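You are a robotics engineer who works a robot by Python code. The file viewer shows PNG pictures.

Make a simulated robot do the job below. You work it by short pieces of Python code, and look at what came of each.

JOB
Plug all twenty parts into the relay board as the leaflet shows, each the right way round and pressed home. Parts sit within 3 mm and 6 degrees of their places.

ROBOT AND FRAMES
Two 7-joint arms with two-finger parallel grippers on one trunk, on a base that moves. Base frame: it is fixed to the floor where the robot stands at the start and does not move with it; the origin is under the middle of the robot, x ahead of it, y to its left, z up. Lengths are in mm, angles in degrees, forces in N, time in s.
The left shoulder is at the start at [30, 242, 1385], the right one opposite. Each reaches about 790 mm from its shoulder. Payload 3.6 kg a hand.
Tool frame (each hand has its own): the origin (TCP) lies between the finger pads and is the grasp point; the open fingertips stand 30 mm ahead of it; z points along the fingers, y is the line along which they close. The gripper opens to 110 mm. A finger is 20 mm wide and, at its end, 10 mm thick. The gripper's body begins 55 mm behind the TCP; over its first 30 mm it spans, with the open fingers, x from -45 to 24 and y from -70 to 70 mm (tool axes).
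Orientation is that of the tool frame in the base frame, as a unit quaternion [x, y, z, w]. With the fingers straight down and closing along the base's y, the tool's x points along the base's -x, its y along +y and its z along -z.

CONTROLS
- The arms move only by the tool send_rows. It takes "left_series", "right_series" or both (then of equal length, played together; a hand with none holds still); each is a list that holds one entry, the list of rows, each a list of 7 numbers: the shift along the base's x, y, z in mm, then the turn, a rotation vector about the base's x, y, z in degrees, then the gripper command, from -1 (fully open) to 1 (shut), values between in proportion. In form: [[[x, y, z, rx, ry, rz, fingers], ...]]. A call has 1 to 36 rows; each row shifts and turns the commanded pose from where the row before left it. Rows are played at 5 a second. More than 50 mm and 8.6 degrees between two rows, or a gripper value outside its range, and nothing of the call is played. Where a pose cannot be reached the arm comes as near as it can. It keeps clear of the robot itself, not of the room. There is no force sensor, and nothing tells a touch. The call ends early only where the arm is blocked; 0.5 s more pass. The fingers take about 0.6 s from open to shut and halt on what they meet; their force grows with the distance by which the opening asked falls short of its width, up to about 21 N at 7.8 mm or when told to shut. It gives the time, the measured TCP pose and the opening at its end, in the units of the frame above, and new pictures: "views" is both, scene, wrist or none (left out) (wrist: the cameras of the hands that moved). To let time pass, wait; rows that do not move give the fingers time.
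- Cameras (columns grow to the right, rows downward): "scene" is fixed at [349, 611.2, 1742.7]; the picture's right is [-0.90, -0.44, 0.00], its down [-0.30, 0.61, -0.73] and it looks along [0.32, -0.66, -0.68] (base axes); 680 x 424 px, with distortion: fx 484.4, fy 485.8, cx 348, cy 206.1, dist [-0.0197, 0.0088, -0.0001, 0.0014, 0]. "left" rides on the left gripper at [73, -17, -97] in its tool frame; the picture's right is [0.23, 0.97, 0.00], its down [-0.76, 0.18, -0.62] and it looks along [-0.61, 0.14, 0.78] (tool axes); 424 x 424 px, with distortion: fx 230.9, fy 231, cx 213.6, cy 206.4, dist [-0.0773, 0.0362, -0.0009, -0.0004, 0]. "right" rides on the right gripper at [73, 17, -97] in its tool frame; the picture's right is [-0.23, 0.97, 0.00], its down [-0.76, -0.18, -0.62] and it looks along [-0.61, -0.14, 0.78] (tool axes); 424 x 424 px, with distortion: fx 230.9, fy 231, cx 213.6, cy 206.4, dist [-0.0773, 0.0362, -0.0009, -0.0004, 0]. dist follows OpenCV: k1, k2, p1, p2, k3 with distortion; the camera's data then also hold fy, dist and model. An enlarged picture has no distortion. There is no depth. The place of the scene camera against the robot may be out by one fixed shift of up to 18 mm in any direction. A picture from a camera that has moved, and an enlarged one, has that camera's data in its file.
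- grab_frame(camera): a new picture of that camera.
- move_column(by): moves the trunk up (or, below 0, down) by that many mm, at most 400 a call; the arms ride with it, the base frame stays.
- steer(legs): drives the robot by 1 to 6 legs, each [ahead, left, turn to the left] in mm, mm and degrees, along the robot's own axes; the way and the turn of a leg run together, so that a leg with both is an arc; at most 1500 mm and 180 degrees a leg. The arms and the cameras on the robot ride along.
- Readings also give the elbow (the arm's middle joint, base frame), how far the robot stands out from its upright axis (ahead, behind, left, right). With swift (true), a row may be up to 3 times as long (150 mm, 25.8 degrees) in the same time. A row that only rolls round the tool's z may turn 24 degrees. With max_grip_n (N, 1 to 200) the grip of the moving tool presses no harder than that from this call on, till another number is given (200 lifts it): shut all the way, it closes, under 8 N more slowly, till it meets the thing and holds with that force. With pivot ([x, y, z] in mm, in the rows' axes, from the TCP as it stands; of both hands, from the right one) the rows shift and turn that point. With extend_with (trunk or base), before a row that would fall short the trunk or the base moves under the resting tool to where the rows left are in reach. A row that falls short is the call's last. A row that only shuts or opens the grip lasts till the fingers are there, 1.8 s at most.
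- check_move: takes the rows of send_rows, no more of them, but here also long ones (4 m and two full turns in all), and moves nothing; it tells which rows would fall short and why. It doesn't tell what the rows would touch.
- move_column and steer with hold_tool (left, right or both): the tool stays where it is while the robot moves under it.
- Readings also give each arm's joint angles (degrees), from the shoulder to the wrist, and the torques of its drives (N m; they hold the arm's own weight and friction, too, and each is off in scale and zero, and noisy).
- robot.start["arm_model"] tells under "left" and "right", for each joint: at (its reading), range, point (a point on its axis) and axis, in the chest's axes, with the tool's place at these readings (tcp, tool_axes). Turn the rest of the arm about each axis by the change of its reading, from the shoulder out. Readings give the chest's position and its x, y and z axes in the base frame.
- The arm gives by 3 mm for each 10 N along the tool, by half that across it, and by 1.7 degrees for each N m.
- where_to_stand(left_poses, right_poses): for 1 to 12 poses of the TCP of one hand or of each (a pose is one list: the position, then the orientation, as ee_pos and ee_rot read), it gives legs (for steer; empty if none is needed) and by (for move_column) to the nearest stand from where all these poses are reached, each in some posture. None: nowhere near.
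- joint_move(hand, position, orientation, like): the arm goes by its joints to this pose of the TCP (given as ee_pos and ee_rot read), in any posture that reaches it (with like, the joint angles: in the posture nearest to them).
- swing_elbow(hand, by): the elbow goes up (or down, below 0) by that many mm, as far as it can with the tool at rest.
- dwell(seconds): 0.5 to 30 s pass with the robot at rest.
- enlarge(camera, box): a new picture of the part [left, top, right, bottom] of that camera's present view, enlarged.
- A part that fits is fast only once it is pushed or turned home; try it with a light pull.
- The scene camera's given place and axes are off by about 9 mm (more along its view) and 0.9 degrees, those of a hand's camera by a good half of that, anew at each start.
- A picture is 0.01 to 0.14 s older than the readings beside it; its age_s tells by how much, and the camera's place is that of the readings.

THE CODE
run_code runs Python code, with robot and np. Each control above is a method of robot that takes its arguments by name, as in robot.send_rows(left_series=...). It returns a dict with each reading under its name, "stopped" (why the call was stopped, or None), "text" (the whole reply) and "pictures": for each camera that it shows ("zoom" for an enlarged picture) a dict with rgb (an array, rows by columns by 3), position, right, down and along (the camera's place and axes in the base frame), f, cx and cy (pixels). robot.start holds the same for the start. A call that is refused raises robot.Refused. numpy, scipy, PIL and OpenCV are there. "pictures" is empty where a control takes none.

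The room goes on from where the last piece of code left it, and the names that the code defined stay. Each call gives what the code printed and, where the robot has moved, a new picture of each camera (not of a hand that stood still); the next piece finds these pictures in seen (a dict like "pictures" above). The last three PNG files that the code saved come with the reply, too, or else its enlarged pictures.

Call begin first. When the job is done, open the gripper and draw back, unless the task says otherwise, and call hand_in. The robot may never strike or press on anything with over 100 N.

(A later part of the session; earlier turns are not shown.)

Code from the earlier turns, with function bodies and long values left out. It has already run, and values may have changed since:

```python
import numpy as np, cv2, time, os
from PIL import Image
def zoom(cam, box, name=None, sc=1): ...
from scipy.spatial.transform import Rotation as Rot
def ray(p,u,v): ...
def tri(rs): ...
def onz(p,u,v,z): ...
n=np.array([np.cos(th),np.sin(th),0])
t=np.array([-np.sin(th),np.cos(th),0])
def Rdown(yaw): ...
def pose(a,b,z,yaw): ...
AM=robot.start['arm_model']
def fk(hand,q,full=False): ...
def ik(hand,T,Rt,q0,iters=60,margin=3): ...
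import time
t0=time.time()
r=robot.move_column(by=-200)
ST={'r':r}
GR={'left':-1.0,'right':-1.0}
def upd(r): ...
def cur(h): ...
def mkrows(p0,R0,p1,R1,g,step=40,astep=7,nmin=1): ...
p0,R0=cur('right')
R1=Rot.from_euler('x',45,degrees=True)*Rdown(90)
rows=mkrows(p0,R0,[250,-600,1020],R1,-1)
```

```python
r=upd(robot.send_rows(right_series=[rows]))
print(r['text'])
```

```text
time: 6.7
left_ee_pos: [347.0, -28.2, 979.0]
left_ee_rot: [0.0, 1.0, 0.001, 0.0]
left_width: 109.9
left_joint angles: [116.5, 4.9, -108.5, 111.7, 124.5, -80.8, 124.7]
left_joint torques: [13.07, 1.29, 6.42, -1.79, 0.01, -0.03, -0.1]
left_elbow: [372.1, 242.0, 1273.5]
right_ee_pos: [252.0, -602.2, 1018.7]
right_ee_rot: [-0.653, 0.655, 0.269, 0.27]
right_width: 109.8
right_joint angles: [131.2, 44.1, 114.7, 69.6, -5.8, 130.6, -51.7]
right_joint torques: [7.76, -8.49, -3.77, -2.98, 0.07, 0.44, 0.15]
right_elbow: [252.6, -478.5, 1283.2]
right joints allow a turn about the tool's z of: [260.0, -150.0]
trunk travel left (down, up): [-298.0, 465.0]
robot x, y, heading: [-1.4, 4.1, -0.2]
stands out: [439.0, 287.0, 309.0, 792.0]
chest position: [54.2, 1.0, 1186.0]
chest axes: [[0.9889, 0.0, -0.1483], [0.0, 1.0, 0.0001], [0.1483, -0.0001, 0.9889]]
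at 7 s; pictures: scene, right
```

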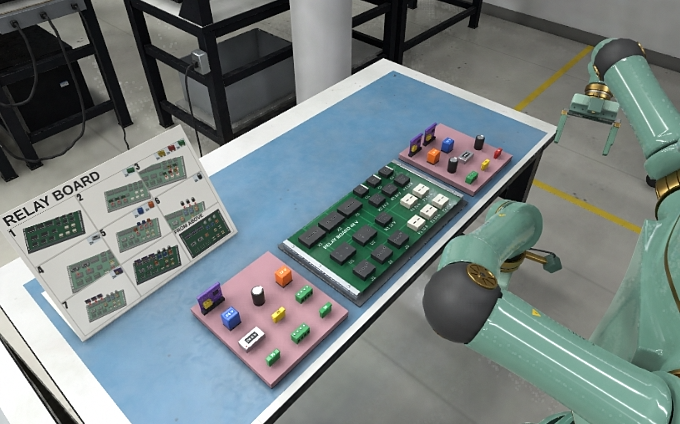

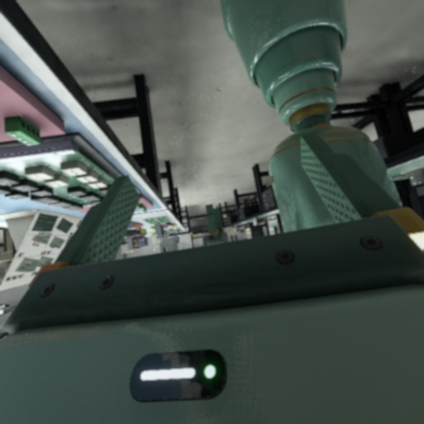

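```python
p=seen['right']
for uv in [(221,5),(228,35),(243,58),(250,78),(264,94),(277,112),(292,130),(273,150),(270,170),(277,205),(284,228)]:
    o,d=ray(p,*uv); print(uv,o+d*(0-o[1])/d[1])
```

```text
(221, 5) [195.32   0.   221.86]
(228, 35) [191.76   0.   350.77]
(243, 58) [157.4  -0.  455.2]
(250, 78) [148.46   0.   535.9 ]
(264, 94) [114.91   0.   604.96]
(277, 112) [ 86.97   0.   677.02]
(292, 130) [ 53.8   0.  747.4]
(273, 150) [124.54   0.   799.57]
(270, 170) [146.12   0.   861.36]
(277, 205) [146.05   0.   973.46]
(284, 228) [ 138.62    0.   1046.07]
at 7 s; pictures: none, as the robot has not moved
```

```python
def pad(a,b):
    k=max(len(a),len(b))
    a=a+[[0]*6+[a[-1][6]]]*(k-len(a)); b=b+[[0]*6+[b[-1][6]]]*(k-len(b)); return a,b
pl,Rl=cur('left'); pr,Rq=cur('right')
rl=mkrows(pl,Rl,[400,300,1020],Rdown(-90),-1); rr=mkrows(pr,Rq,[300,-420,1020],Rdown(90),-1)
rl,rr=pad(rl,rr)
print(robot.check_move(left_series=[rl],right_series=[rr])['text'])
r=upd(robot.send_rows(left_series=[rl],right_series=[rr]))
print(r['text'])
```

```text
every row is in reach
time: 9.9
left_ee_pos: [400.6, 298.3, 1020.0]
left_ee_rot: [0.708, 0.706, 0.001, -0.001]
left_width: 109.9
left_joint angles: [107.5, 67.9, -95.5, 124.0, 130.2, -110.4, 1.7]
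left_joint torques: [10.03, -1.08, 6.78, -0.56, -0.05, 0.04, -0.11]
left_elbow: [212.9, 517.9, 1204.5]
right_ee_pos: [298.7, -418.5, 1020.1]
right_ee_rot: [-0.706, 0.708, 0.003, 0.004]
right_width: 109.8
right_joint angles: [116.2, -23.2, 100.5, 134.1, 53.0, 91.8, -45.4]
right_joint torques: [10.57, -1.64, -6.54, -0.6, 0.11, 0.09, 0.11]
right_elbow: [357.2, -143.2, 1271.1]
left joints allow a turn about the tool's z of: [210.0, -180.0]
right joints allow a turn about the tool's z of: [210.0, -210.0]
trunk travel left (down, up): [-298.0, 465.0]
robot x, y, heading: [-1.4, 4.1, -0.2]
stands out: [471.0, 287.0, 586.0, 521.0]
chest position: [52.5, -0.7, 1189.0]
chest axes: [[0.9893, 0.0, -0.1461], [0.0, 1.0, -0.0001], [0.1461, 0.0001, 0.9893]]
at 10 s; pictures: scene, right, left
```

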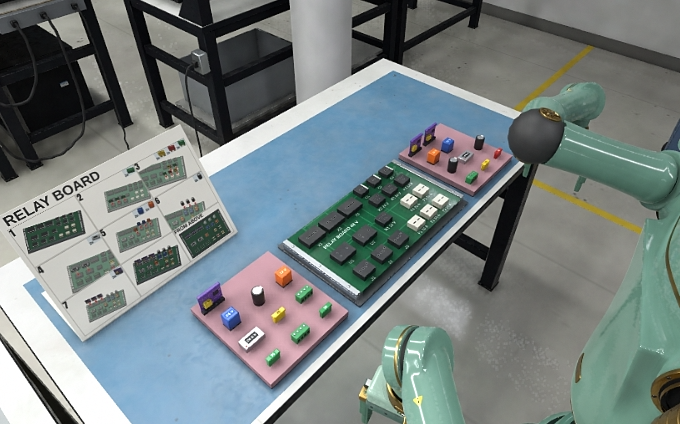

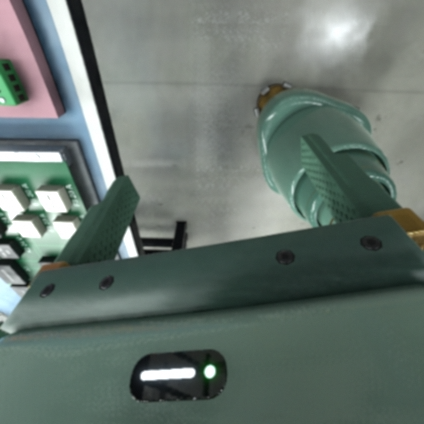

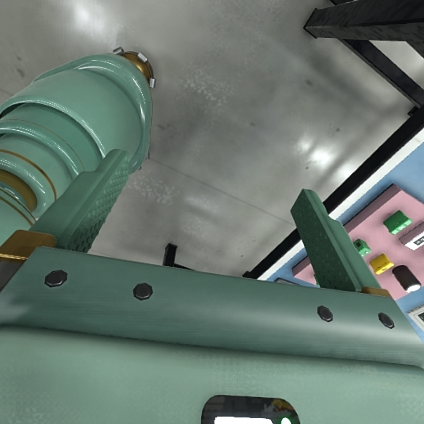

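```python
def chest():
    r=ST['r']; return np.array(r['chest position']),np.array(r['chest axes']).T
def ikw(h,p,R,q0,**k):
    c,A=chest(); return ik(h,A.T@(np.array(p)-c),A.T@R.as_matrix(),q0,**k)
for s in ([107,68,-95,124,130,-110,2],[107,68,-95,124,-130,-110,2],[107,68,-95,124,130,110,2],[107,68,-95,124,-50,110,2],[107,68,-95,124,50,110,2]):
    q,ok=ikw('right',[400,-300,1020],Rdown(90),s); 
    c,A=chest(); print(q,ok,c+A@fk('right',q,True)[2][3])
```

```text
[ 106.87   68.22  -95.06  123.92  129.89 -110.31    1.28] True [ 213.26 -521.07 1205.11]
[ 106.71   57.35  -88.08   99.92 -161.   -161.     34.49] False [ 262.38 -489.12 1215.48]
[ 34.02  46.84 -16.2  132.7  161.   161.    61.79] False [ 191.91 -464.24 1000.99]
[ 117.51   67.46 -107.44  123.95 -116.55  104.21  112.46] True [ 211.85 -519.61 1225.94]
[ 121.75   66.85 -112.45  123.94 -114.51  101.69  113.41] True [ 211.48 -518.38 1234.85]
at 10 s; pictures: none, as the robot has not moved
```

```python
pr,Rq=cur('right')
r=upd(robot.send_rows(right_series=[mkrows(pr,Rq,[300,-380,1070],Rdown(90),-1)]))
try:
    r=upd(robot.joint_move(hand='right',position=[380,-320,1050],orientation=list(Rdown(90).as_quat()),like=[107,68,-95,124,130,-110,2]))
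    print(r['text'])
except robot.Refused as e: print('refused',e)
```

```text
refused it found no way there; nothing moved
at 11 s; pictures: scene, right
```

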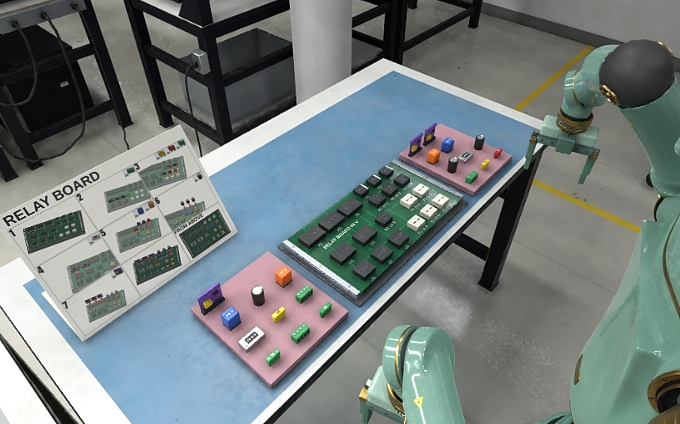

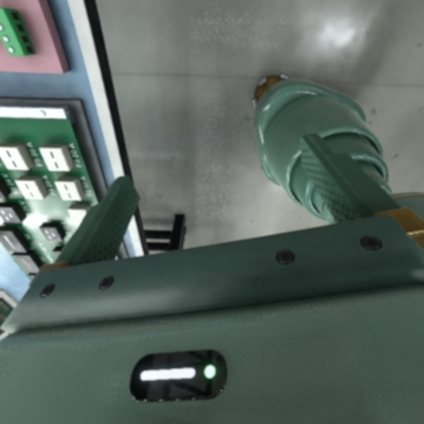

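```python
def fkw(h,q):
    c,A=chest(); T,Rt,pts,ax=fk(h,q,True); return c+A@T,Rot.from_matrix(A@Rt),pts@A.T+c
q0=np.array(ST['r']['right_joint angles']); print(q0)
way=[q0,[90,0,80,110,60,70,-40],[60,15,45,105,75,35,-30],[45,25,0,105,90,0,-20],[60,40,-40,105,105,-40,-10],[85,55,-70,110,120,-80,0],[107,68,-95,124,130,-110,2]]
for q in way:
    T,R_,pts=fkw('right',q); print(T,'n=%.0f'%(T@n),'z-axis',R_.as_matrix()[:,2],'elbow',pts[3],'wrist',pts[5])
```

```text
[153.8 -23.6 124.5 136.7  36.9  63.3 -12.7]
[ 299.76 -380.55 1069.83] n=388 z-axis [ 0. -0. -1.] elbow [ 255.91 -138.49 1413.96] wrist [ 299.58 -379.66 1259.9 ]
[ 237.22 -653.37 1064.19] n=398 z-axis [-0.43 -0.56 -0.7 ] elbow [ 382.72 -270.15 1138.96] wrist [ 319.8  -546.49 1197.93]
[ 319.63 -683.21 1324.6 ] n=486 z-axis [-0.25 -0.83  0.49] elbow [ 317.55 -342.15 1012.1 ] wrist [ 367.96 -525.23 1230.61]
[ 591.21 -332.81 1318.42] n=657 z-axis [0.64 0.11 0.76] elbow [ 264.55 -373.39  970.48] wrist [ 469.78 -353.68 1173.68]
[ 572.88  -89.26 1148.33] n=576 z-axis [ 0.46  0.88 -0.07] elbow [ 283.46 -427.71 1041.63] wrist [ 484.61 -257.12 1160.96]
[ 497.82 -167.82 1039.4 ] n=524 z-axis [ 0.18  0.55 -0.82] elbow [ 271.47 -481.33 1143.14] wrist [ 464.37 -271.8  1194.97]
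[ 401.02 -296.69 1013.92] n=464 z-axis [-0.    0.01 -1.  ] elbow [ 216.04 -519.82 1199.32] wrist [ 401.63 -297.71 1204.  ]
at 11 s; pictures: none, as the robot has not moved
```

```python
for q in way[1:]:
    T,R_,pts=fkw('right',q)
    try:
        r=upd(robot.joint_move(hand='right',position=list(T),orientation=list(R_.as_quat()),like=[float(x) for x in q]))
        print(r['stopped'],r['right_ee_pos'],r['right_joint angles'])
    except robot.Refused as e:
        print('refused',q,e); break
```

```text
None [236.2, -654.6, 1064.3] [89.4, 0.1, 79.7, 110.2, 60.4, 70.4, -40.3]
None [320.2, -682.3, 1326.9] [98.5, -5.5, 80.2, 105.1, 111.7, -24.3, -66.6]
None [591.9, -333.3, 1318.0] [79.5, 64.0, -67.4, 104.9, 93.0, 57.0, -16.7]
None [573.0, -89.3, 1151.1] [77.5, 49.6, -66.0, 105.2, 119.8, -20.6, -24.0]
None [497.1, -168.4, 1044.1] [84.5, 55.1, -69.2, 110.4, 119.7, -80.3, 0.4]
None [402.2, -297.8, 1017.6] [104.8, 68.4, -92.1, 124.1, 130.3, -111.1, 2.4]
at 26 s; pictures: scene, right
```

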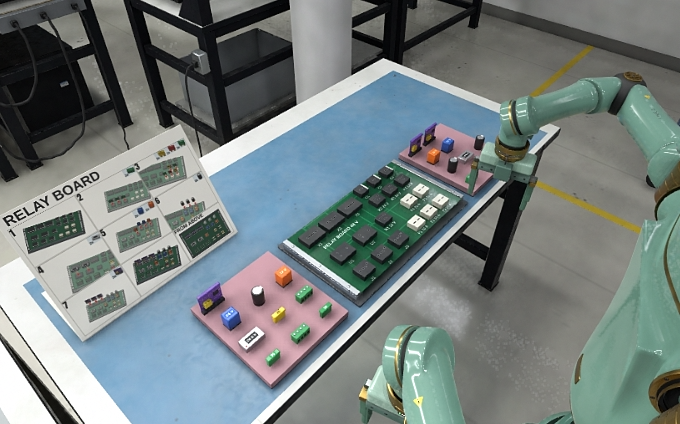

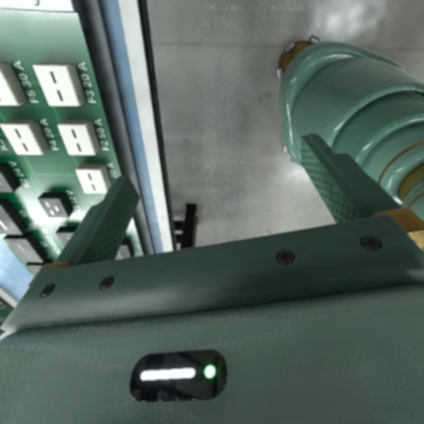

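```python
r=upd(robot.steer(legs=[[0,0,-14.8],[262,-53,0]]))
print(r['text'])
```

```text
time: 30.4
left_ee_pos: [704.2, 61.1, 1021.3]
left_ee_rot: [0.795, 0.606, 0.001, -0.002]
left_width: 109.9
left_joint angles: [108.2, 68.0, -95.4, 124.3, 131.0, -111.0, 2.2]
left_joint torques: [10.15, -1.72, 6.31, -0.92, -0.04, -0.09, -0.03]
left_elbow: [585.2, 324.3, 1207.2]
right_ee_pos: [548.6, -513.9, 1017.7]
right_ee_rot: [-0.603, 0.798, 0.003, 0.003]
right_width: 109.8
right_joint angles: [104.9, 68.2, -92.3, 124.1, 130.5, -111.4, 2.7]
right_joint torques: [9.4, -1.08, 6.04, 0.11, 0.11, 0.11, 0.04]
right_elbow: [308.7, -677.5, 1196.9]
trunk travel left (down, up): [-299.0, 464.0]
robot x, y, heading: [237.8, -120.5, -15.5]
stands out: [472.0, 307.0, 586.0, 587.0]
chest position: [291.6, -135.7, 1185.1]
chest axes: [[0.9537, -0.2613, -0.149], [0.2643, 0.9644, 0.0005], [0.1436, -0.0398, 0.9888]]
at 30 s; pictures: scene, right, left
```

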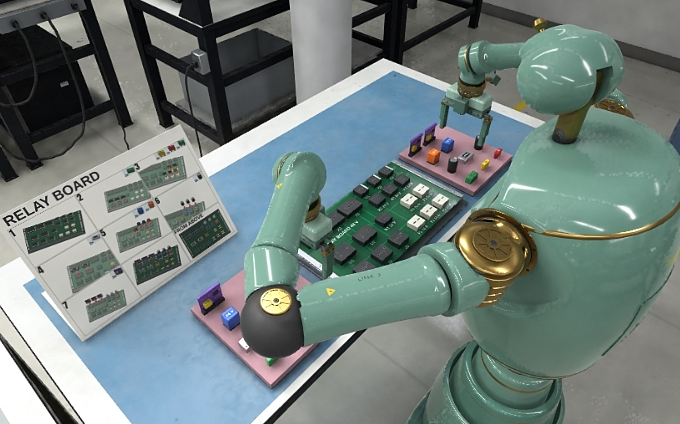

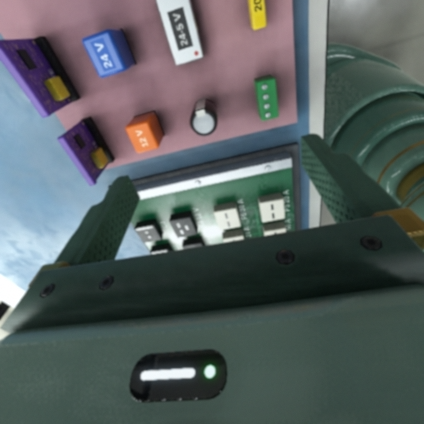

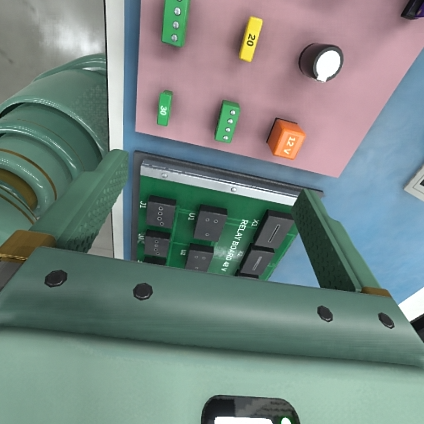

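```python
TH=-15.0
def setframe(th):
    global TH,n,t,WT
    TH=th; a=np.radians(th); n=np.array([np.cos(a),np.sin(a),0]); t=np.array([-np.sin(a),np.cos(a),0]); WT=np.array([n,t,[0,0,1.]]).T
setframe(-15.0)
def W(a,b,z): return WT@np.array([a,b,z],float)
def Tt(p): return WT.T@np.array(p,float)
YAW0={'left':-90,'right':90}
def Rt_(h,dyaw=0,tx=0,ty=0):
    # tx: turn about n, ty: turn about t
    return Rot.from_rotvec(np.radians(tx*n+ty*t))*Rdown(TH+YAW0[h]+dyaw)
def g_of(w): return float(np.clip(1-2*w/110.,-1,1))
def send(h,rows,**k):
    out=None
    for i in range(0,len(rows),36):
        out=upd(robot.send_rows(**{h+'_series':[[ [float(x) for x in r_] for r_ in rows[i:i+36]]]},**k))
        if out['stopped']: print('STOPPED',h,out['stopped']); break
    GR[h]=rows[-1][6]
    return out
def goto(h,p,R,g=None,step=35,astep=7,fix=0,tol=0.3,**k):
    g=GR[h] if g is None else g
    p0,R0=cur(h); r=send(h,mkrows(p0,R0,p,R,g,step,astep),**k)
    for i in range(fix):
        if r['stopped']: break
        p0,R0=cur(h)
        if np.linalg.norm(p-p0)<tol and np.degrees((R*R0.inv()).magnitude())<0.25: break
        r=send(h,mkrows(p0,R0,p,R,g))
    return r
def show(h):
    p,R=cur(h); e=np.degrees((R*Rt_(h).inv()).as_rotvec())
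    print(h,'abz',Tt(p),'rot(n,t,z)',Tt(e),'w',ST['r'][h+'_width'],'q',ST['r'][h+'_joint angles'])
def hires(cam,box,k):
    l,tp,rr,b=box; size=424/k*0.94
    nx=int(np.ceil((rr-l)/size)); ny=int(np.ceil((b-tp)/size)); s=424/k
    xs=np.linspace(l,rr-s,nx) if nx>1 else [(l+rr-s)/2]; ys=np.linspace(tp,b-s,ny) if ny>1 else [(tp+b-s)/2]
    tiles=[robot.enlarge(camera=cam,box=[float(max(0,x)),float(max(0,y)),float(min(424,x+s)),float(min(424,y+s))])['pictures']['zoom'] for y in ys for x in xs]
    if len(tiles)==1: return tiles[0]
    f=np.mean([z['f'] for z in tiles])
    x0=min(-z['cx']/z['f'] for z in tiles); x1=max((423-z['cx'])/z['f'] for z in tiles)
    y0=min(-z['cy']/z['f'] for z in tiles); y1=max((423-z['cy'])/z['f'] for z in tiles)
    Wd=int((x1-x0)*f)+1;H=int((y1-y0)*f)+1; cx=-x0*f;cy=-y0*f
    acc=np.zeros((H,Wd,3),np.float32);wt=np.zeros((H,Wd),np.float32)
    w1=np.minimum(np.arange(424)+0.5,423.5-np.arange(424)).clip(0,12); w0=np.outer(w1,w1).astype(np.float32)
    for z in tiles:
        s_=f/z['f']; M=np.array([[s_,0,cx-s_*z['cx']],[0,s_,cy-s_*z['cy']]])
        im=cv2.warpAffine(z['rgb'].astype(np.float32),M,(Wd,H),flags=cv2.INTER_CUBIC,borderMode=cv2.BORDER_REPLICATE); w=cv2.warpAffine(w0,M,(Wd,H))
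        acc+=im*w[...,None];wt+=w
    o=dict(tiles[0]); o.update(rgb=(acc/np.maximum(wt,1e-6)[...,None]).clip(0,255).astype(np.uint8),f=f,cx=cx,cy=cy,tiles=[(z['f'],z['cx'],z['cy']) for z in tiles],mask=wt>1)
    return o
def save(p,name,sc=1):
    im=p['rgb'] if isinstance(p,dict) else p
    if sc!=1: im=cv2.resize(im,None,fx=sc,fy=sc,interpolation=cv2.INTER_CUBIC if sc>1 else cv2.INTER_AREA)
    Image.fromarray(im).save(name)
goto('left',W(700,20,980),Rt_('left')); show('left')
goto('left',W(700,20,980),Rt_('left')); show('left')
goto('left',W(700,20,980),Rt_('left')); show('left')
t0=time.time()
H=hires('left',[0,0,424,270],3); print(time.time()-t0,H['rgb'].shape,H['tiles']); save(H,'a.png')
```

```text
left abz [698.12  19.97 982.6 ] rot(n,t,z) [0.   0.   0.14] w 109.9 q [103.0, 26.7, -97.2, 108.6, 123.3, -101.0, 23.3]
left abz [701.11  19.63 979.6 ] rot(n,t,z) [ 0.02 -0.16  0.05] w 109.9 q [102.5, 26.6, -97.2, 108.0, 122.7, -100.8, 22.7]
left abz [699.96  20.46 978.  ] rot(n,t,z) [ 0.02 -0.16  0.05] w 109.9 q [102.5, 26.6, -97.2, 108.2, 122.6, -100.7, 22.9]
8.341410636901855 (809, 1265, 3) [(656.3, 631.8, 610.1), (657.4, 355.8, 610.4), (656.6, 76.8, 610.1), (654.4, -198.3, 609.2), (654.8, 630.4, 421.6), (669.6, 358.4, 425.9), (669.2, 74.7, 425.9), (652.9, -196.8, 421.1), (653.6, 630.0, 231.9), (676.9, 358.5, 232.9), (676.9, 74.6, 232.9), (652.1, -196.6, 232.0)]
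at 33 s; pictures: scene, left, a.png
```

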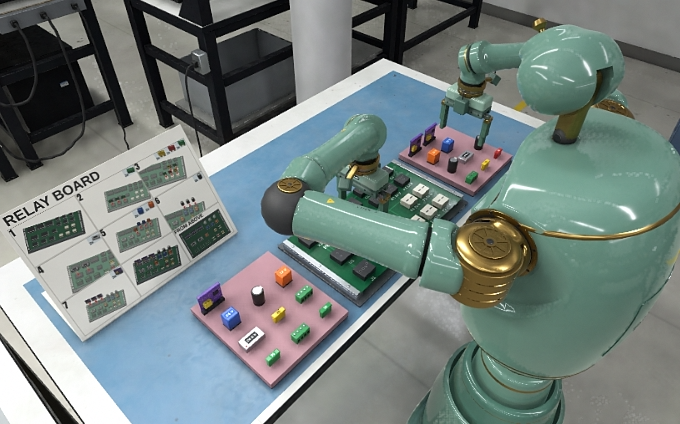

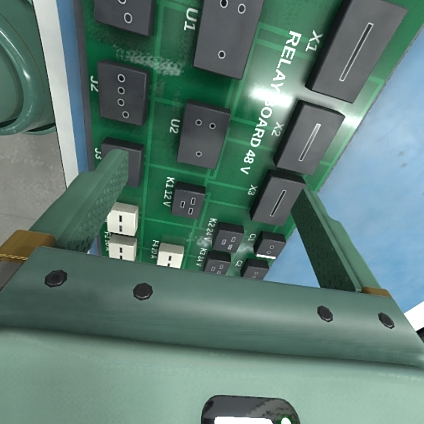

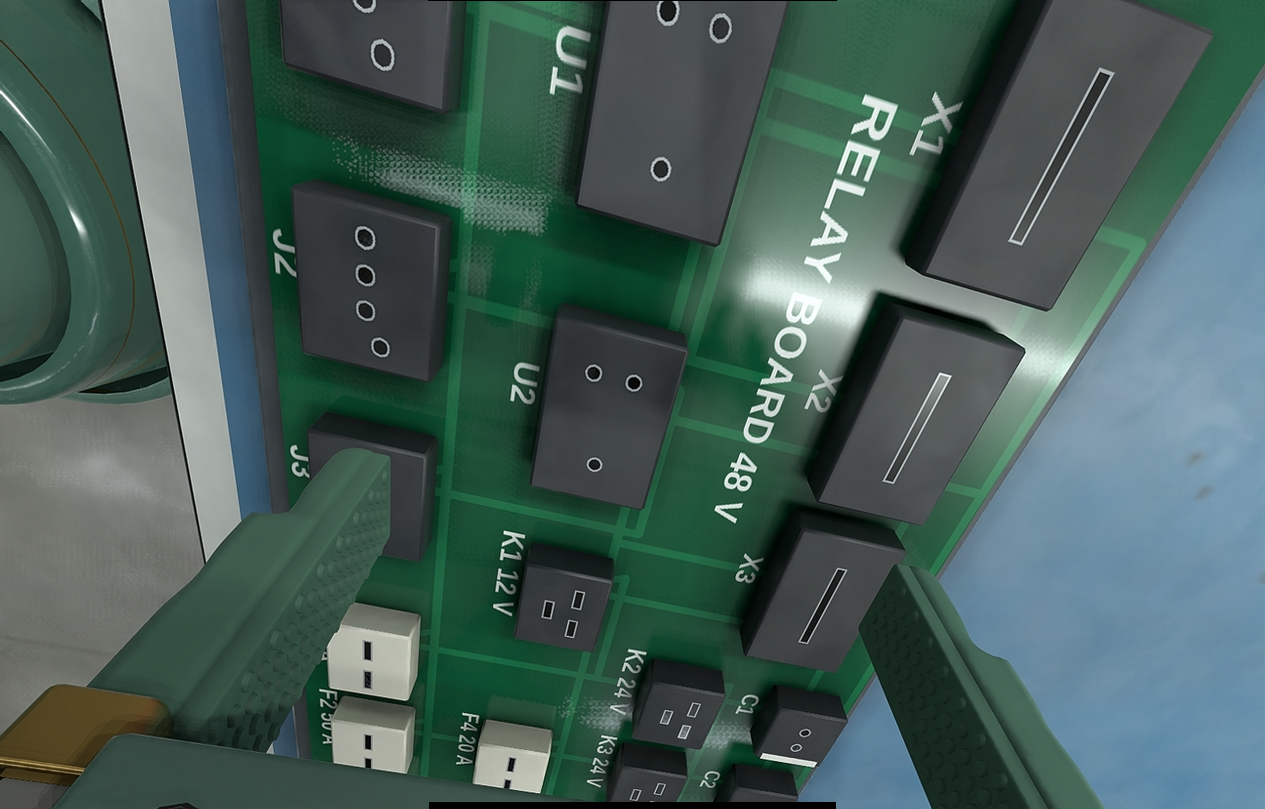

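```python
VIEWS=[]
def snap(h,box=[0,0,424,262],k=2.2,tag=''):
    p=hires(h,box,k); p['hand']=h; p['tag']=tag; p['ee']=cur(h); p['w']=ST['r'][h+'_width']; p['q']=ST['r'][h+'_joint angles']
    return p
goto('right',W(680,-430,1020),Rt_('right'))
t0=time.time()
for (a,b,z,dy,tx,ty) in [(700,20,980,0,0,0),(640,110,970,0,0,0),(780,110,970,0,0,0),(780,-30,960,0,0,0),(770,-140,970,0,0,0),(650,-140,960,0,0,0),(640,-20,950,0,0,0),
     (700,0,1030,0,15,0),(700,-60,980,40,0,0),(680,-100,990,85,0,0),(680,60,990,85,0,0),(720,100,980,30,0,12),(740,100,980,-35,0,0),(760,-30,990,-50,0,0),(720,80,1000,0,-15,-12)]:
    p0,R0=cur('left'); rows=mkrows(p0,R0,W(a,b,z),Rt_('left',dy,tx,ty),-1)
    c=robot.check_move(left_series=[rows])['text']
    if 'every row' not in c: print('skip',a,b,z,dy,c); continue
    goto('left',W(a,b,z),Rt_('left',dy,tx,ty)); show('left'); VIEWS.append(snap('left',tag='board'))
print(time.time()-t0, VIEWS[-1]['rgb'].shape, len(VIEWS[-1]['tiles']))
def sheet(ims,cols,w=420):
    ims=[(i['rgb'] if isinstance(i,dict) else i) for i in ims]
    ims=[cv2.resize(i,(w,int(i.shape[0]*w/i.shape[1])),interpolation=cv2.INTER_AREA if i.shape[1]>w else cv2.INTER_CUBIC) for i in ims]
    hh=max(i.shape[0] for i in ims); rws=int(np.ceil(len(ims)/cols)); o=np.zeros((rws*hh,cols*w,3),np.uint8)
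    for j,i in enumerate(ims): o[(j//cols)*hh:(j//cols)*hh+i.shape[0],(j%cols)*w:(j%cols+1)*w]=i
    return o
save(sheet(VIEWS,4,360),'a.png')
```

```text
left abz [700.22  19.08 980.8 ] rot(n,t,z) [-0.18  0.14 -0.11] w 109.9 q [102.6, 26.5, -97.0, 108.0, 123.2, -100.8, 22.4]
left abz [639.64 110.72 966.9 ] rot(n,t,z) [-0.25  0.05 -0.11] w 109.9 q [102.1, 46.2, -99.3, 128.7, 118.5, -99.7, 23.2]
left abz [780.34 108.36 970.8 ] rot(n,t,z) [ 0.23  0.11 -0.11] w 109.9 q [99.5, 35.1, -95.2, 94.2, 122.7, -103.2, 1.4]
left abz [779.7  -29.09 961.2 ] rot(n,t,z) [ 0.16  0.02 -0.11] w 109.9 q [98.6, 12.8, -96.0, 81.0, 122.4, -101.5, 9.9]
left abz [ 770.68 -140.73  970.  ] rot(n,t,z) [0.   0.   0.46] w 109.9 q [98.6, -7.1, -95.1, 62.1, 124.8, -103.2, 12.0]
left abz [ 648.81 -139.11  958.4 ] rot(n,t,z) [ 0.11 -0.23 -0.11] w 109.9 q [101.8, -1.8, -99.2, 94.2, 121.7, -96.7, 35.2]
left abz [640.19 -19.99 950.3 ] rot(n,t,z) [-0.5   0.1  -0.27] w 109.9 q [102.1, 20.1, -101.6, 115.9, 116.8, -94.3, 34.1]
left abz [ 699.87   -2.03 1031.4 ] rot(n,t,z) [15.06  0.18  0.08] w 109.9 q [117.1, 12.3, -105.5, 98.6, 141.2, -111.7, 28.9]
left abz [700.91 -58.07 978.9 ] rot(n,t,z) [ 0.4   0.14 40.07] w 109.9 q [112.0, 10.2, -107.9, 97.5, 127.5, -87.6, 59.4]
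left abz [681.74 -99.34 990.8 ] rot(n,t,z) [ 0.15 -0.43 85.3 ] w 109.9 q [120.7, 0.7, -114.4, 95.1, 133.8, -78.0, 102.7]
left abz [678.28  58.86 990.5 ] rot(n,t,z) [-0.32  0.41 84.61] w 109.9 q [124.3, 29.1, -120.2, 117.1, 125.4, -76.8, 95.6]
left abz [719.31 101.63 978.4 ] rot(n,t,z) [ 3.31 11.36 30.  ] w 109.9 q [110.9, 34.2, -109.9, 100.0, 138.4, -97.6, 31.1]
left abz [743.98  98.41 981.  ] rot(n,t,z) [  0.28   0.37 -35.01] w 109.9 q [100.9, 37.2, -95.0, 104.0, 123.8, -104.5, -25.1]
left abz [756.9  -30.54 991.  ] rot(n,t,z) [ -0.28   0.22 -49.82] w 109.9 q [100.1, 14.9, -92.4, 87.6, 125.8, -106.6, -32.9]
left abz [721.19  80.71 998.2 ] rot(n,t,z) [-14.94 -12.48  -0.  ] w 109.9 q [98.5, 47.8, -90.9, 120.8, 106.0, -84.7, 9.3]
64.26383233070374 (577, 932, 3) 6
at 57 s; pictures: scene, right, left, a.png
```

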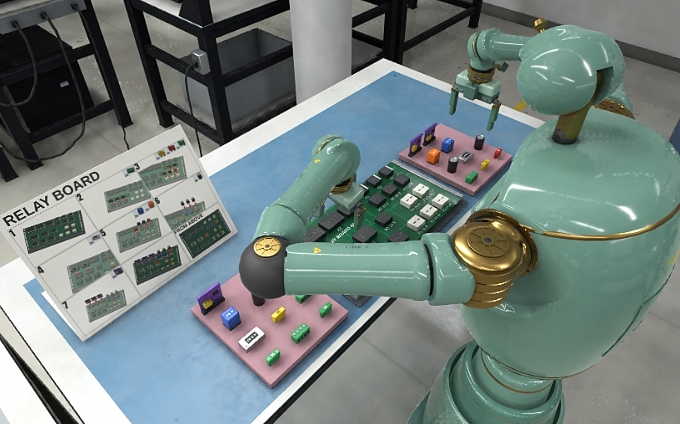

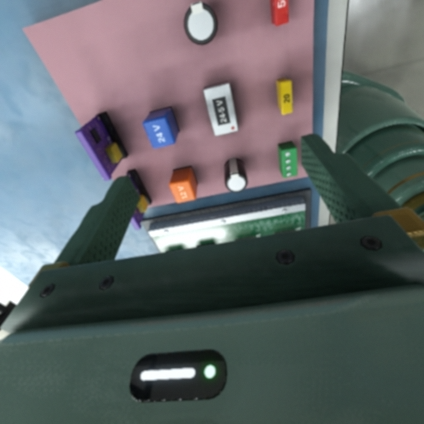

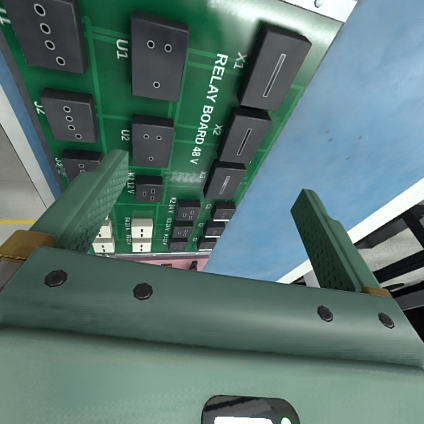

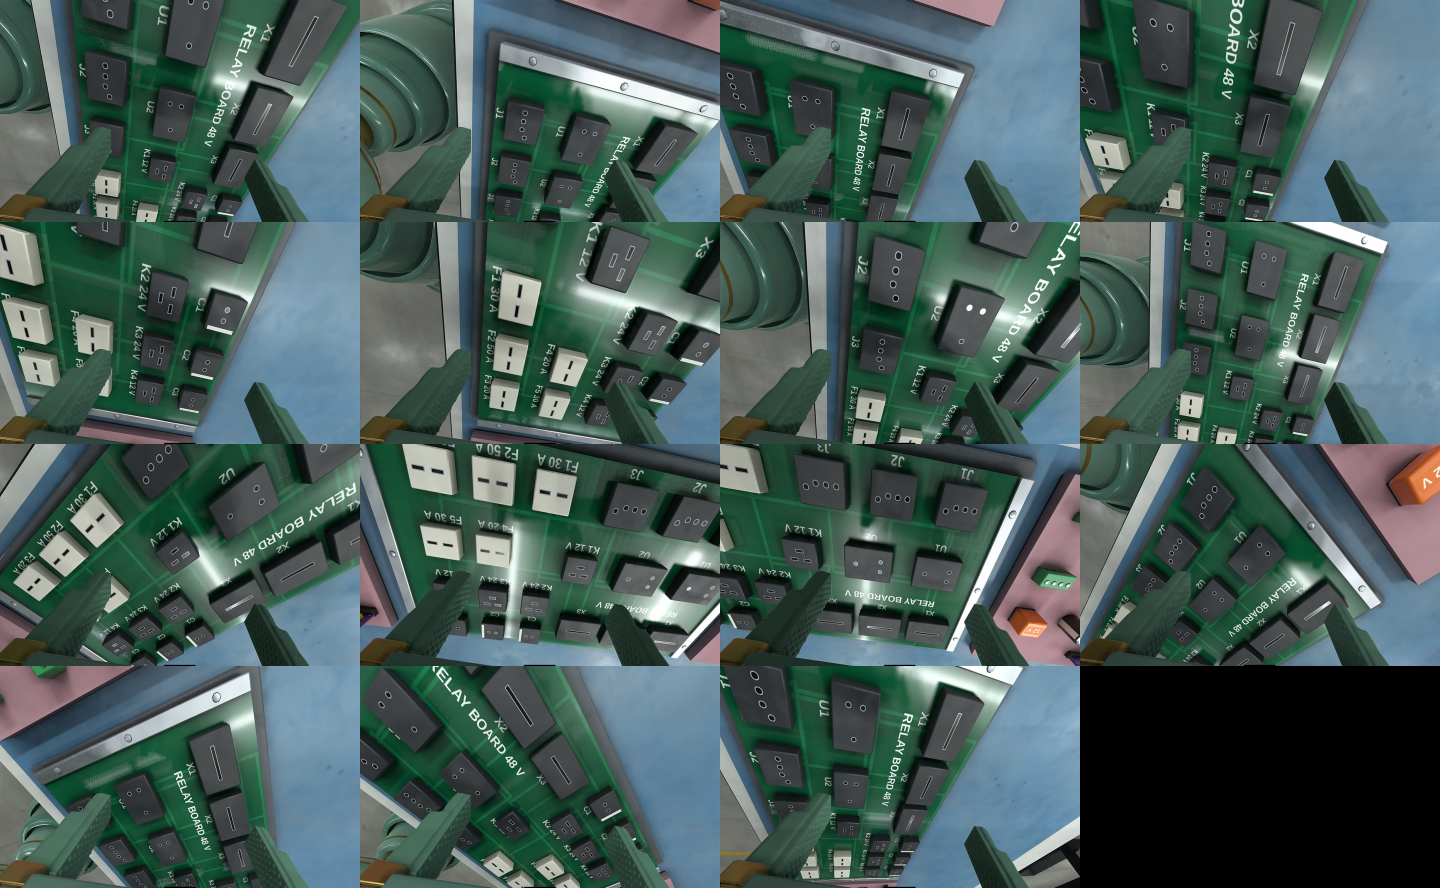

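```python
goto('left',W(680,330,1020),Rt_('left'))
for (a,b,z,dy,tx,ty) in [(700,20,980,0,0,0),(640,110,970,0,0,0),(780,110,970,0,0,0),(780,-30,960,0,0,0),(770,-140,970,0,0,0),(650,-140,960,0,0,0),(640,-20,950,0,0,0),
     (700,0,1030,0,15,0),(700,-60,980,40,0,0),(680,-100,990,85,0,0),(680,60,990,85,0,0),(720,100,980,30,0,12),(740,100,980,-35,0,0),(760,-30,990,-50,0,0),(720,80,1000,0,-15,-12)]:
    b=-100-b; dy=-dy; tx=-tx
    p0,R0=cur('right'); rows=mkrows(p0,R0,W(a,b,z),Rt_('right',dy,tx,ty),-1)
    c=robot.check_move(right_series=[rows])['text']
    if 'every row' not in c: print('skip',a,b,z,dy,c); continue
    goto('right',W(a,b,z),Rt_('right',dy,tx,ty)); show('right'); VIEWS.append(snap('right',tag='board'))
save(sheet(VIEWS[15:],4,360),'a.png')
```

```text
right abz [ 701.2  -118.66  981.3 ] rot(n,t,z) [-0.07 -0.09 -0.11] w 109.8 q [101.2, 24.0, -95.6, 106.2, 123.2, -102.7, 23.7]
right abz [ 637.11 -211.72  968.9 ] rot(n,t,z) [-0.09  0.07  0.46] w 109.8 q [100.9, 43.8, -97.8, 127.9, 119.1, -101.5, 24.8]
right abz [ 781.57 -208.    969.  ] rot(n,t,z) [-0.04  0.32 -0.02] w 109.8 q [98.0, 32.7, -93.5, 92.5, 122.5, -104.5, 2.3]
right abz [780.04 -74.03 962.8 ] rot(n,t,z) [-0.27  0.21  0.05] w 109.8 q [97.6, 10.8, -94.6, 79.1, 122.3, -103.0, 10.1]
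right abz [772.02  42.46 968.2 ] rot(n,t,z) [-0.07 -0.09  0.05] w 109.8 q [97.3, -10.4, -93.6, 57.8, 123.5, -104.5, 10.8]
right abz [649.05  40.05 960.8 ] rot(n,t,z) [ 0.15 -0.55 -0.11] w 109.8 q [100.6, -4.0, -97.8, 91.7, 121.3, -98.2, 35.3]
right abz [639.35 -79.84 950.3 ] rot(n,t,z) [ 0.07  0.09 -0.11] w 109.8 q [100.7, 17.8, -100.5, 113.8, 117.1, -95.9, 34.8]
right abz [ 699.    -99.99 1029.9 ] rot(n,t,z) [-14.82  -0.07   0.01] w 109.8 q [115.8, 10.6, -104.3, 97.3, 140.7, -112.5, 29.6]
right abz [700.58 -39.83 980.  ] rot(n,t,z) [  0.01   0.58 -40.2 ] w 109.8 q [110.2, 8.4, -106.0, 95.3, 127.3, -89.2, 59.9]
right abz [681.16  -0.21 989.5 ] rot(n,t,z) [ -0.33  -0.22 -84.87] w 109.8 q [118.8, -0.9, -112.8, 92.8, 133.5, -80.0, 102.8]
right abz [ 679.98 -161.93  990.8 ] rot(n,t,z) [  0.23   0.3  -84.64] w 109.8 q [122.6, 27.9, -118.2, 115.6, 125.5, -78.7, 96.4]
right abz [ 719.41 -198.98  979.7 ] rot(n,t,z) [ -2.89  11.88 -29.81] w 109.8 q [109.2, 32.0, -107.6, 98.6, 138.7, -98.9, 32.3]
right abz [ 739.89 -199.29  979.  ] rot(n,t,z) [ 0.23 -0.47 34.63] w 109.8 q [98.8, 35.7, -92.9, 104.1, 122.4, -104.9, -23.6]
right abz [758.42 -70.61 992.3 ] rot(n,t,z) [-0.28  0.22 50.33] w 109.8 q [99.2, 12.3, -91.0, 85.5, 125.5, -108.6, -32.6]
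right abz [ 719.96 -179.37 1000.2 ] rot(n,t,z) [ 15.18 -12.38  -0.26] w 109.8 q [97.1, 45.1, -89.3, 119.7, 105.7, -85.9, 10.8]
at 84 s; pictures: scene, right, left, a.png
```

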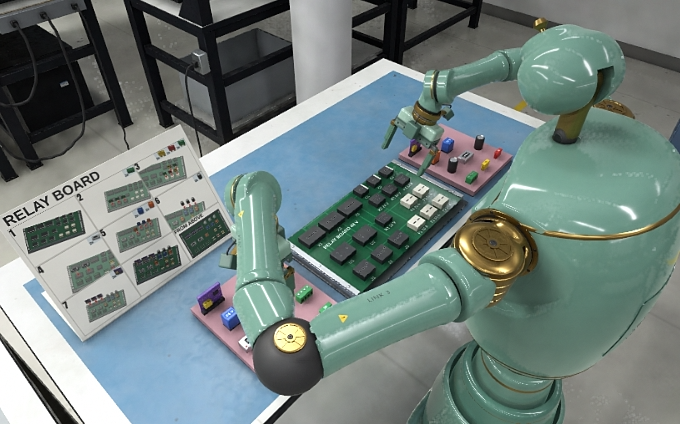

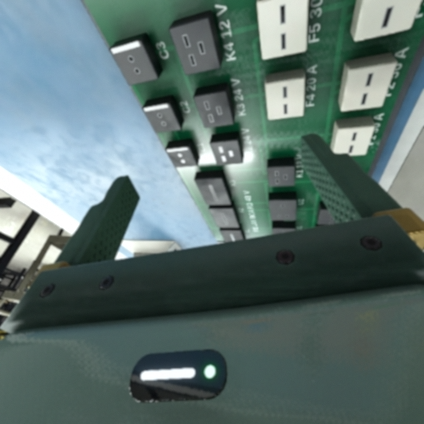

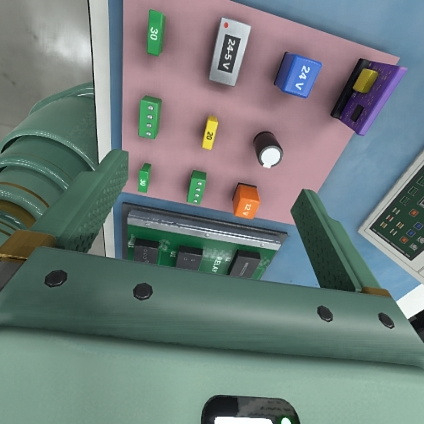

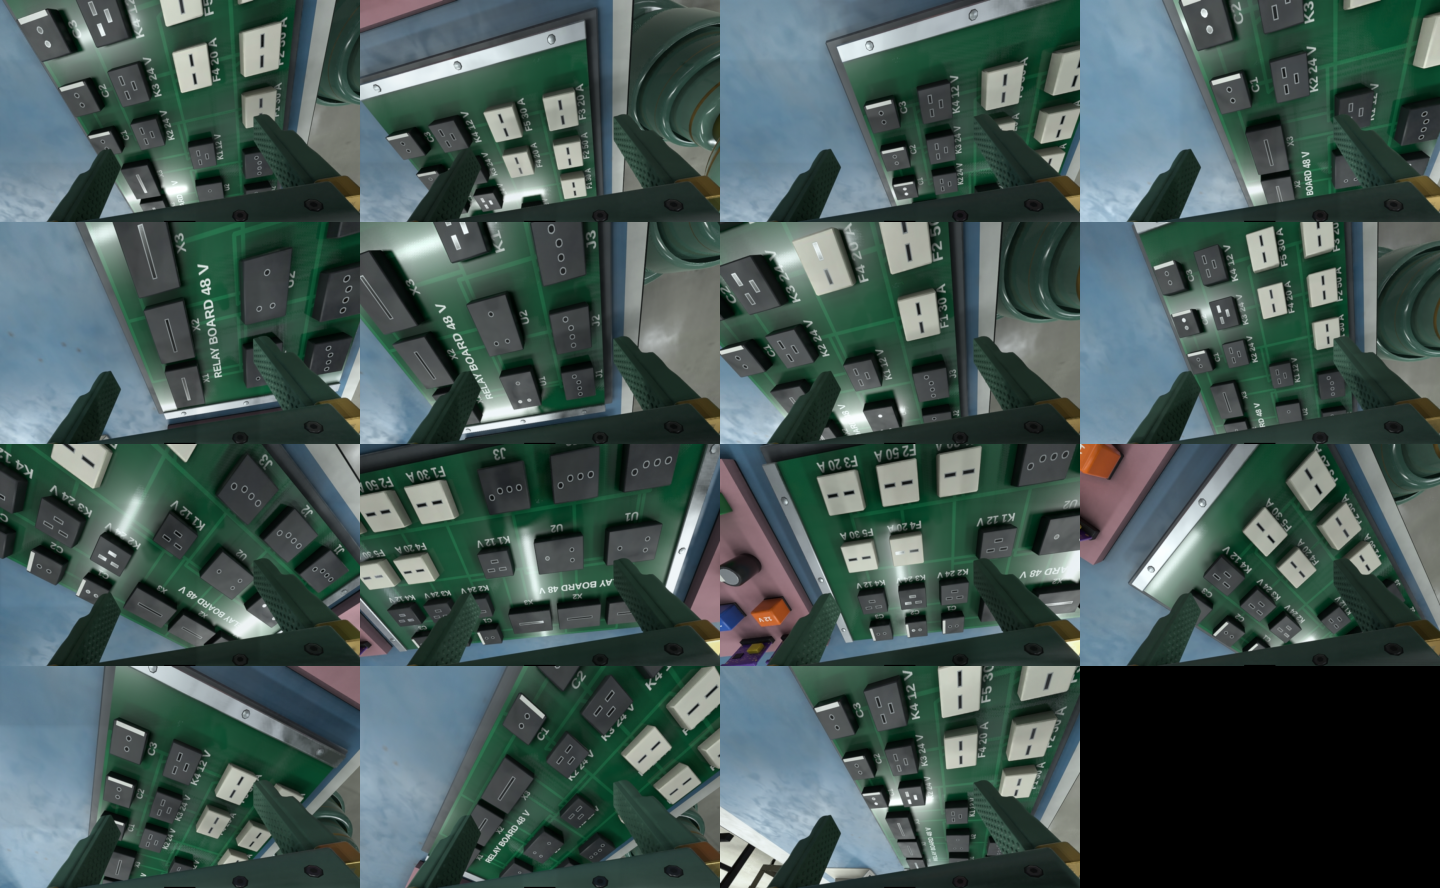

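```python
def campose(p):
    Rc=np.array([p['right'],p['down'],p['along']]).T
    U,_,Vt=np.linalg.svd(Rc); Rc=U@Vt
    return WT.T@np.array(p['position']),WT.T@Rc
for p in VIEWS[:4]+VIEWS[15:18]:
    C,Rc=campose(p); e,R=p['ee']; Rm=WT.T@R.as_matrix()
    print(Rm.T@(C-Tt(e)),np.degrees(Rot.from_matrix(Rm.T@Rc).as_rotvec()))
def proj(p,X,pose=None):
    C,Rc=pose if pose is not None else p.get('pose') or campose(p)
    Y=(np.asarray(X,float)-C)@Rc
    return np.stack([p['cx']+p['f']*Y[...,0]/Y[...,2],p['cy']+p['f']*Y[...,1]/Y[...,2]],-1)
def back(p,uv,z,pose=None):
    C,Rc=pose if pose is not None else p.get('pose') or campose(p)
    uv=np.asarray(uv,float)
    d=np.stack([(uv[...,0]-p['cx'])/p['f'],(uv[...,1]-p['cy'])/p['f'],np.ones(uv.shape[:-1])],-1)@Rc.T
    return C+d*((z-C[2])/d[...,2])[...,None]
def ortho(p,a0,b0,z,ha,hb,res,img=None,pose=None):
    # picture: up = +a (away), right = -b ; centre pixel is (a0,b0)
    na=int(round(ha/res));nb=int(round(hb/res))
    A,B=np.meshgrid(a0-np.arange(-na,na+1)*res,b0-np.arange(-nb,nb+1)*res,indexing='ij')
    uv=proj(p,np.stack([A,B,np.full_like(A,z)],-1),pose).astype(np.float32)
    return cv2.remap(p['rgb'] if img is None else img,uv[...,0],uv[...,1],cv2.INTER_LINEAR)
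def trit(obs):
    rs=[]
    for p,uv in obs:
        C,Rc=p.get('pose') or campose(p); d=Rc@np.array([(uv[0]-p['cx'])/p['f'],(uv[1]-p['cy'])/p['f'],1]); rs.append((C,d/np.linalg.norm(d)))
    return tri(rs)
save(sheet([ortho(VIEWS[i],710,-50,860,140,240,0.6) for i in (7,9,10,22,24,25)],2,720),'a.png')
```

```text
[ 73.67 -16.28 -96.4 ] [-32.47 -25.9   73.77]
[ 70.92 -17.39 -98.6 ] [-32.53 -25.9   73.8 ]
[ 73.14 -18.08 -96.77] [-32.61 -25.89  73.77]
[ 73.03 -17.51 -96.29] [-32.54 -25.68  73.77]
[ 73.49  17.63 -95.64] [-27.44 -34.33  98.76]
[ 72.48  16.07 -97.37] [-27.32 -34.62  98.66]
[ 74.21  16.36 -96.25] [-27.51 -34.54  98.77]
at 84 s; pictures: a.png
```

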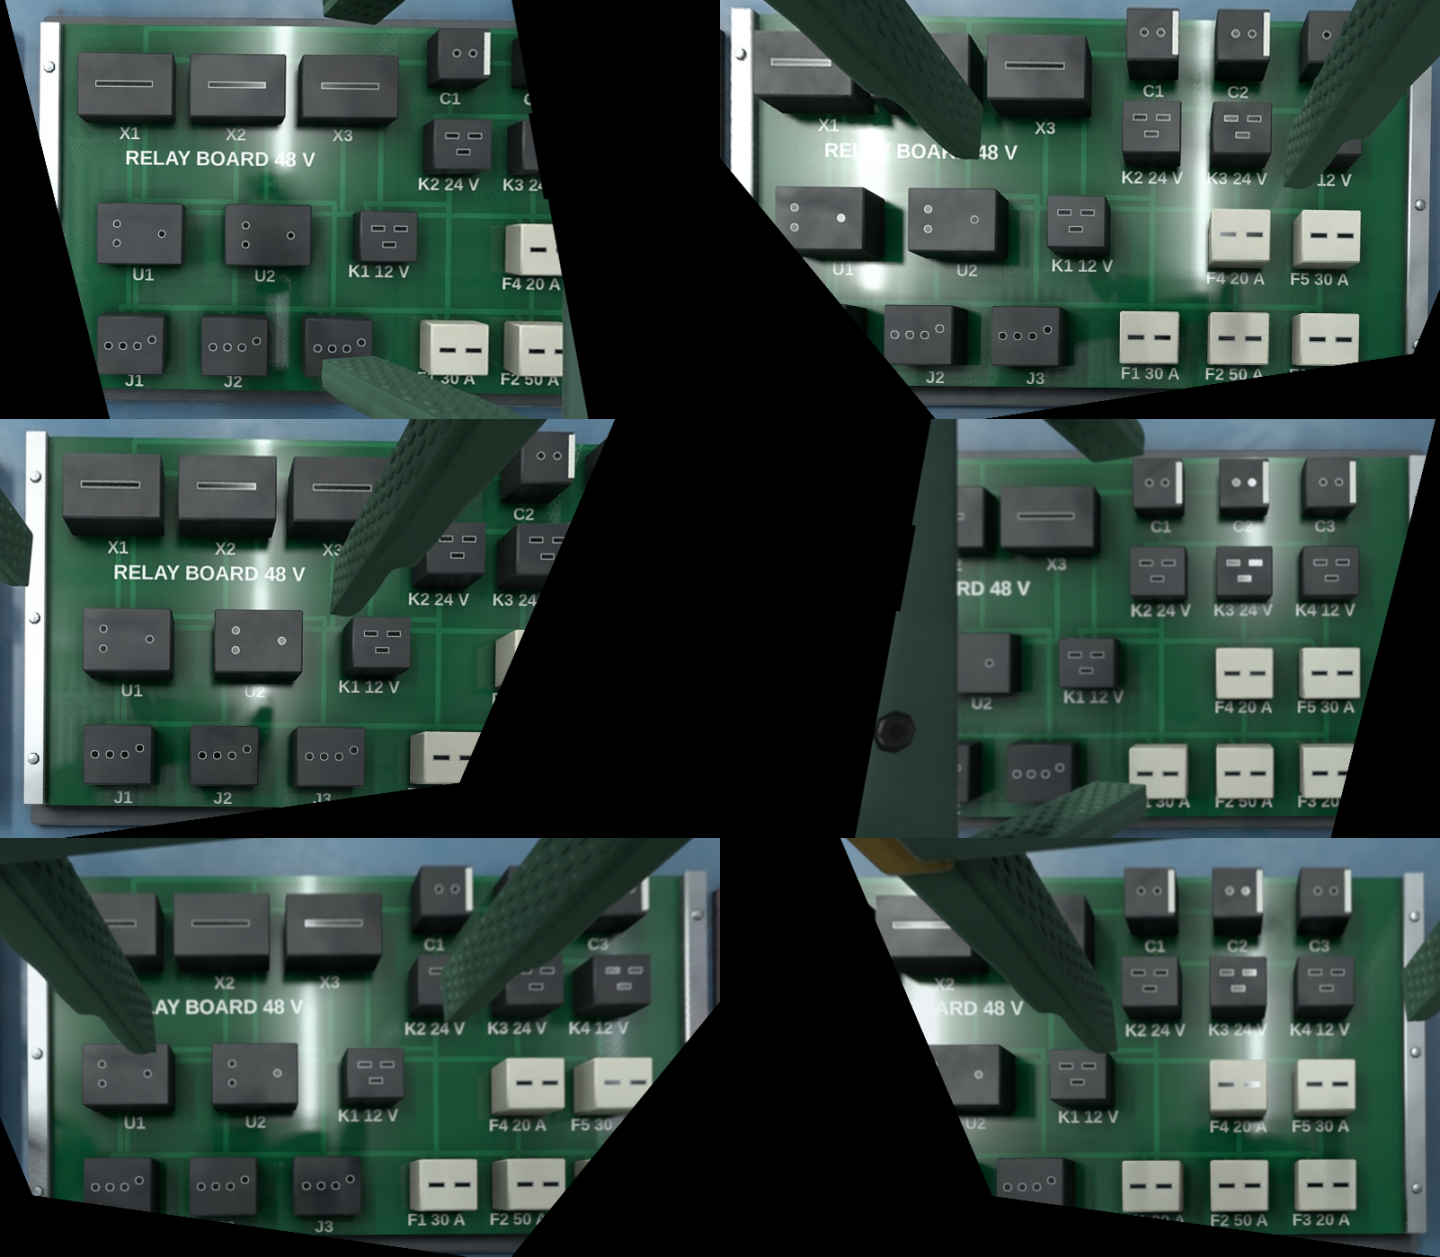

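```python
from scipy.optimize import least_squares
import scipy.sparse as sp
K0=np.array([[230.9,0,213.6],[0,231,206.4],[0,0,1]]);D0=np.array([-0.0773,0.0362,-0.0009,-0.0004,0])
def raw2(p,uv):
    x=cv2.undistortPoints(np.array(uv,float).reshape(-1,1,2),K0,D0)[:,0]
    return x*p['f']+[p['cx'],p['cy']]
POLY={'left':[(0,225),(18,226),(78,168),(92,166),(108,147),(131,147),(132,187),(95,249),(200,261),(318,279),(288,208),(302,186),(317,187),(332,215),(346,219),(369,283),(395,285),(424,325),(424,424),(0,424)],
 'right':[(0,322),(38,263),(54,259),(87,206),(100,200),(113,176),(130,173),(142,197),(118,257),(230,238),(328,221),(299,164),(299,134),(318,131),(336,150),(348,150),(402,206),(424,210),(424,424),(0,424)]}
def gmask(p):
    m=np.full(p['rgb'].shape[:2],255,np.uint8)
    cv2.fillPoly(m,[raw2(p,POLY[p['hand']]).round().astype(np.int32)],0)
    if 'mask' in p: m[~p['mask']]=0
    m[:3]=0;m[-3:]=0;m[:,:3]=0;m[:,-3:]=0
    return m
sift=cv2.SIFT_create(contrastThreshold=0.03)
FE=[];res=0.35
for p in VIEWS:
    p['gm']=gmask(p)
    o=ortho(p,710,-50,858,140,240,res); m=cv2.erode(ortho(p,710,-50,858,140,240,res,img=p['gm']),np.ones((15,15),np.uint8))
    g=o.min(2)
    kp=sift.detect(g,(m>250).astype(np.uint8))
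    seenk=set();k2=[]
    for k_ in kp:
        key=(round(k_.pt[0],1),round(k_.pt[1],1))
        if key in seenk or k_.size>25 or k_.size<3: continue
        seenk.add(key);k_.angle=0;k2.append(k_)
    kp,de=sift.compute(g,k2)
    xy=np.array([k_.pt for k_ in kp])-0.25; na=(o.shape[0]-1)/2;nb=(o.shape[1]-1)/2
    X=np.c_[710-(xy[:,1]-na)*res,-50-(xy[:,0]-nb)*res,np.full(len(xy),858)]
    FE.append((X,proj(p,X),de/np.linalg.norm(de,axis=1,keepdims=True)))
print([len(f[0]) for f in FE])
par={}
def find(x):
    while par.setdefault(x,x)!=x: x=par[x]
    return x
for i in range(len(FE)):
    for j in range(i):
        D=np.linalg.norm(FE[i][0][:,None,:2]-FE[j][0][None,:,:2],axis=2); Sm=FE[i][2]@FE[j][2].T
        Sm[D>22]=0
        bi=Sm.argmax(1);bj=Sm.argmax(0)
        for u_ in range(len(bi)):
            v_=bi[u_]
            if bj[v_]==u_ and Sm[u_,v_]>0.93:
                s2=np.partition(Sm[u_],-2)[-2]
                if (1-Sm[u_,v_])<0.5*(1-s2): par[find((i,u_))]=find((j,v_))
tr={}
for x in list(par): tr.setdefault(find(x),[]).append(x)
tracks=[v for v in tr.values() if len(v)>=4 and len({i for i,_ in v})==len(v)]
print(len(tracks),sum(map(len,tracks)),np.bincount([i for v in tracks for i,_ in v]))
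```

```text
[573, 326, 315, 345, 361, 596, 450, 485, 547, 544, 426, 323, 439, 501, 698, 425, 341, 291, 289, 223, 260, 355, 505, 429, 582, 536, 432, 335, 459, 468]
506 4600 [214 115 119 135  77 143 178 203 241 172 163 148 156 163 201 138 119  96 120 109 112 120 199 189 240 194 145 109 141 141]
at 84 s; pictures: none, as the robot has not moved
```

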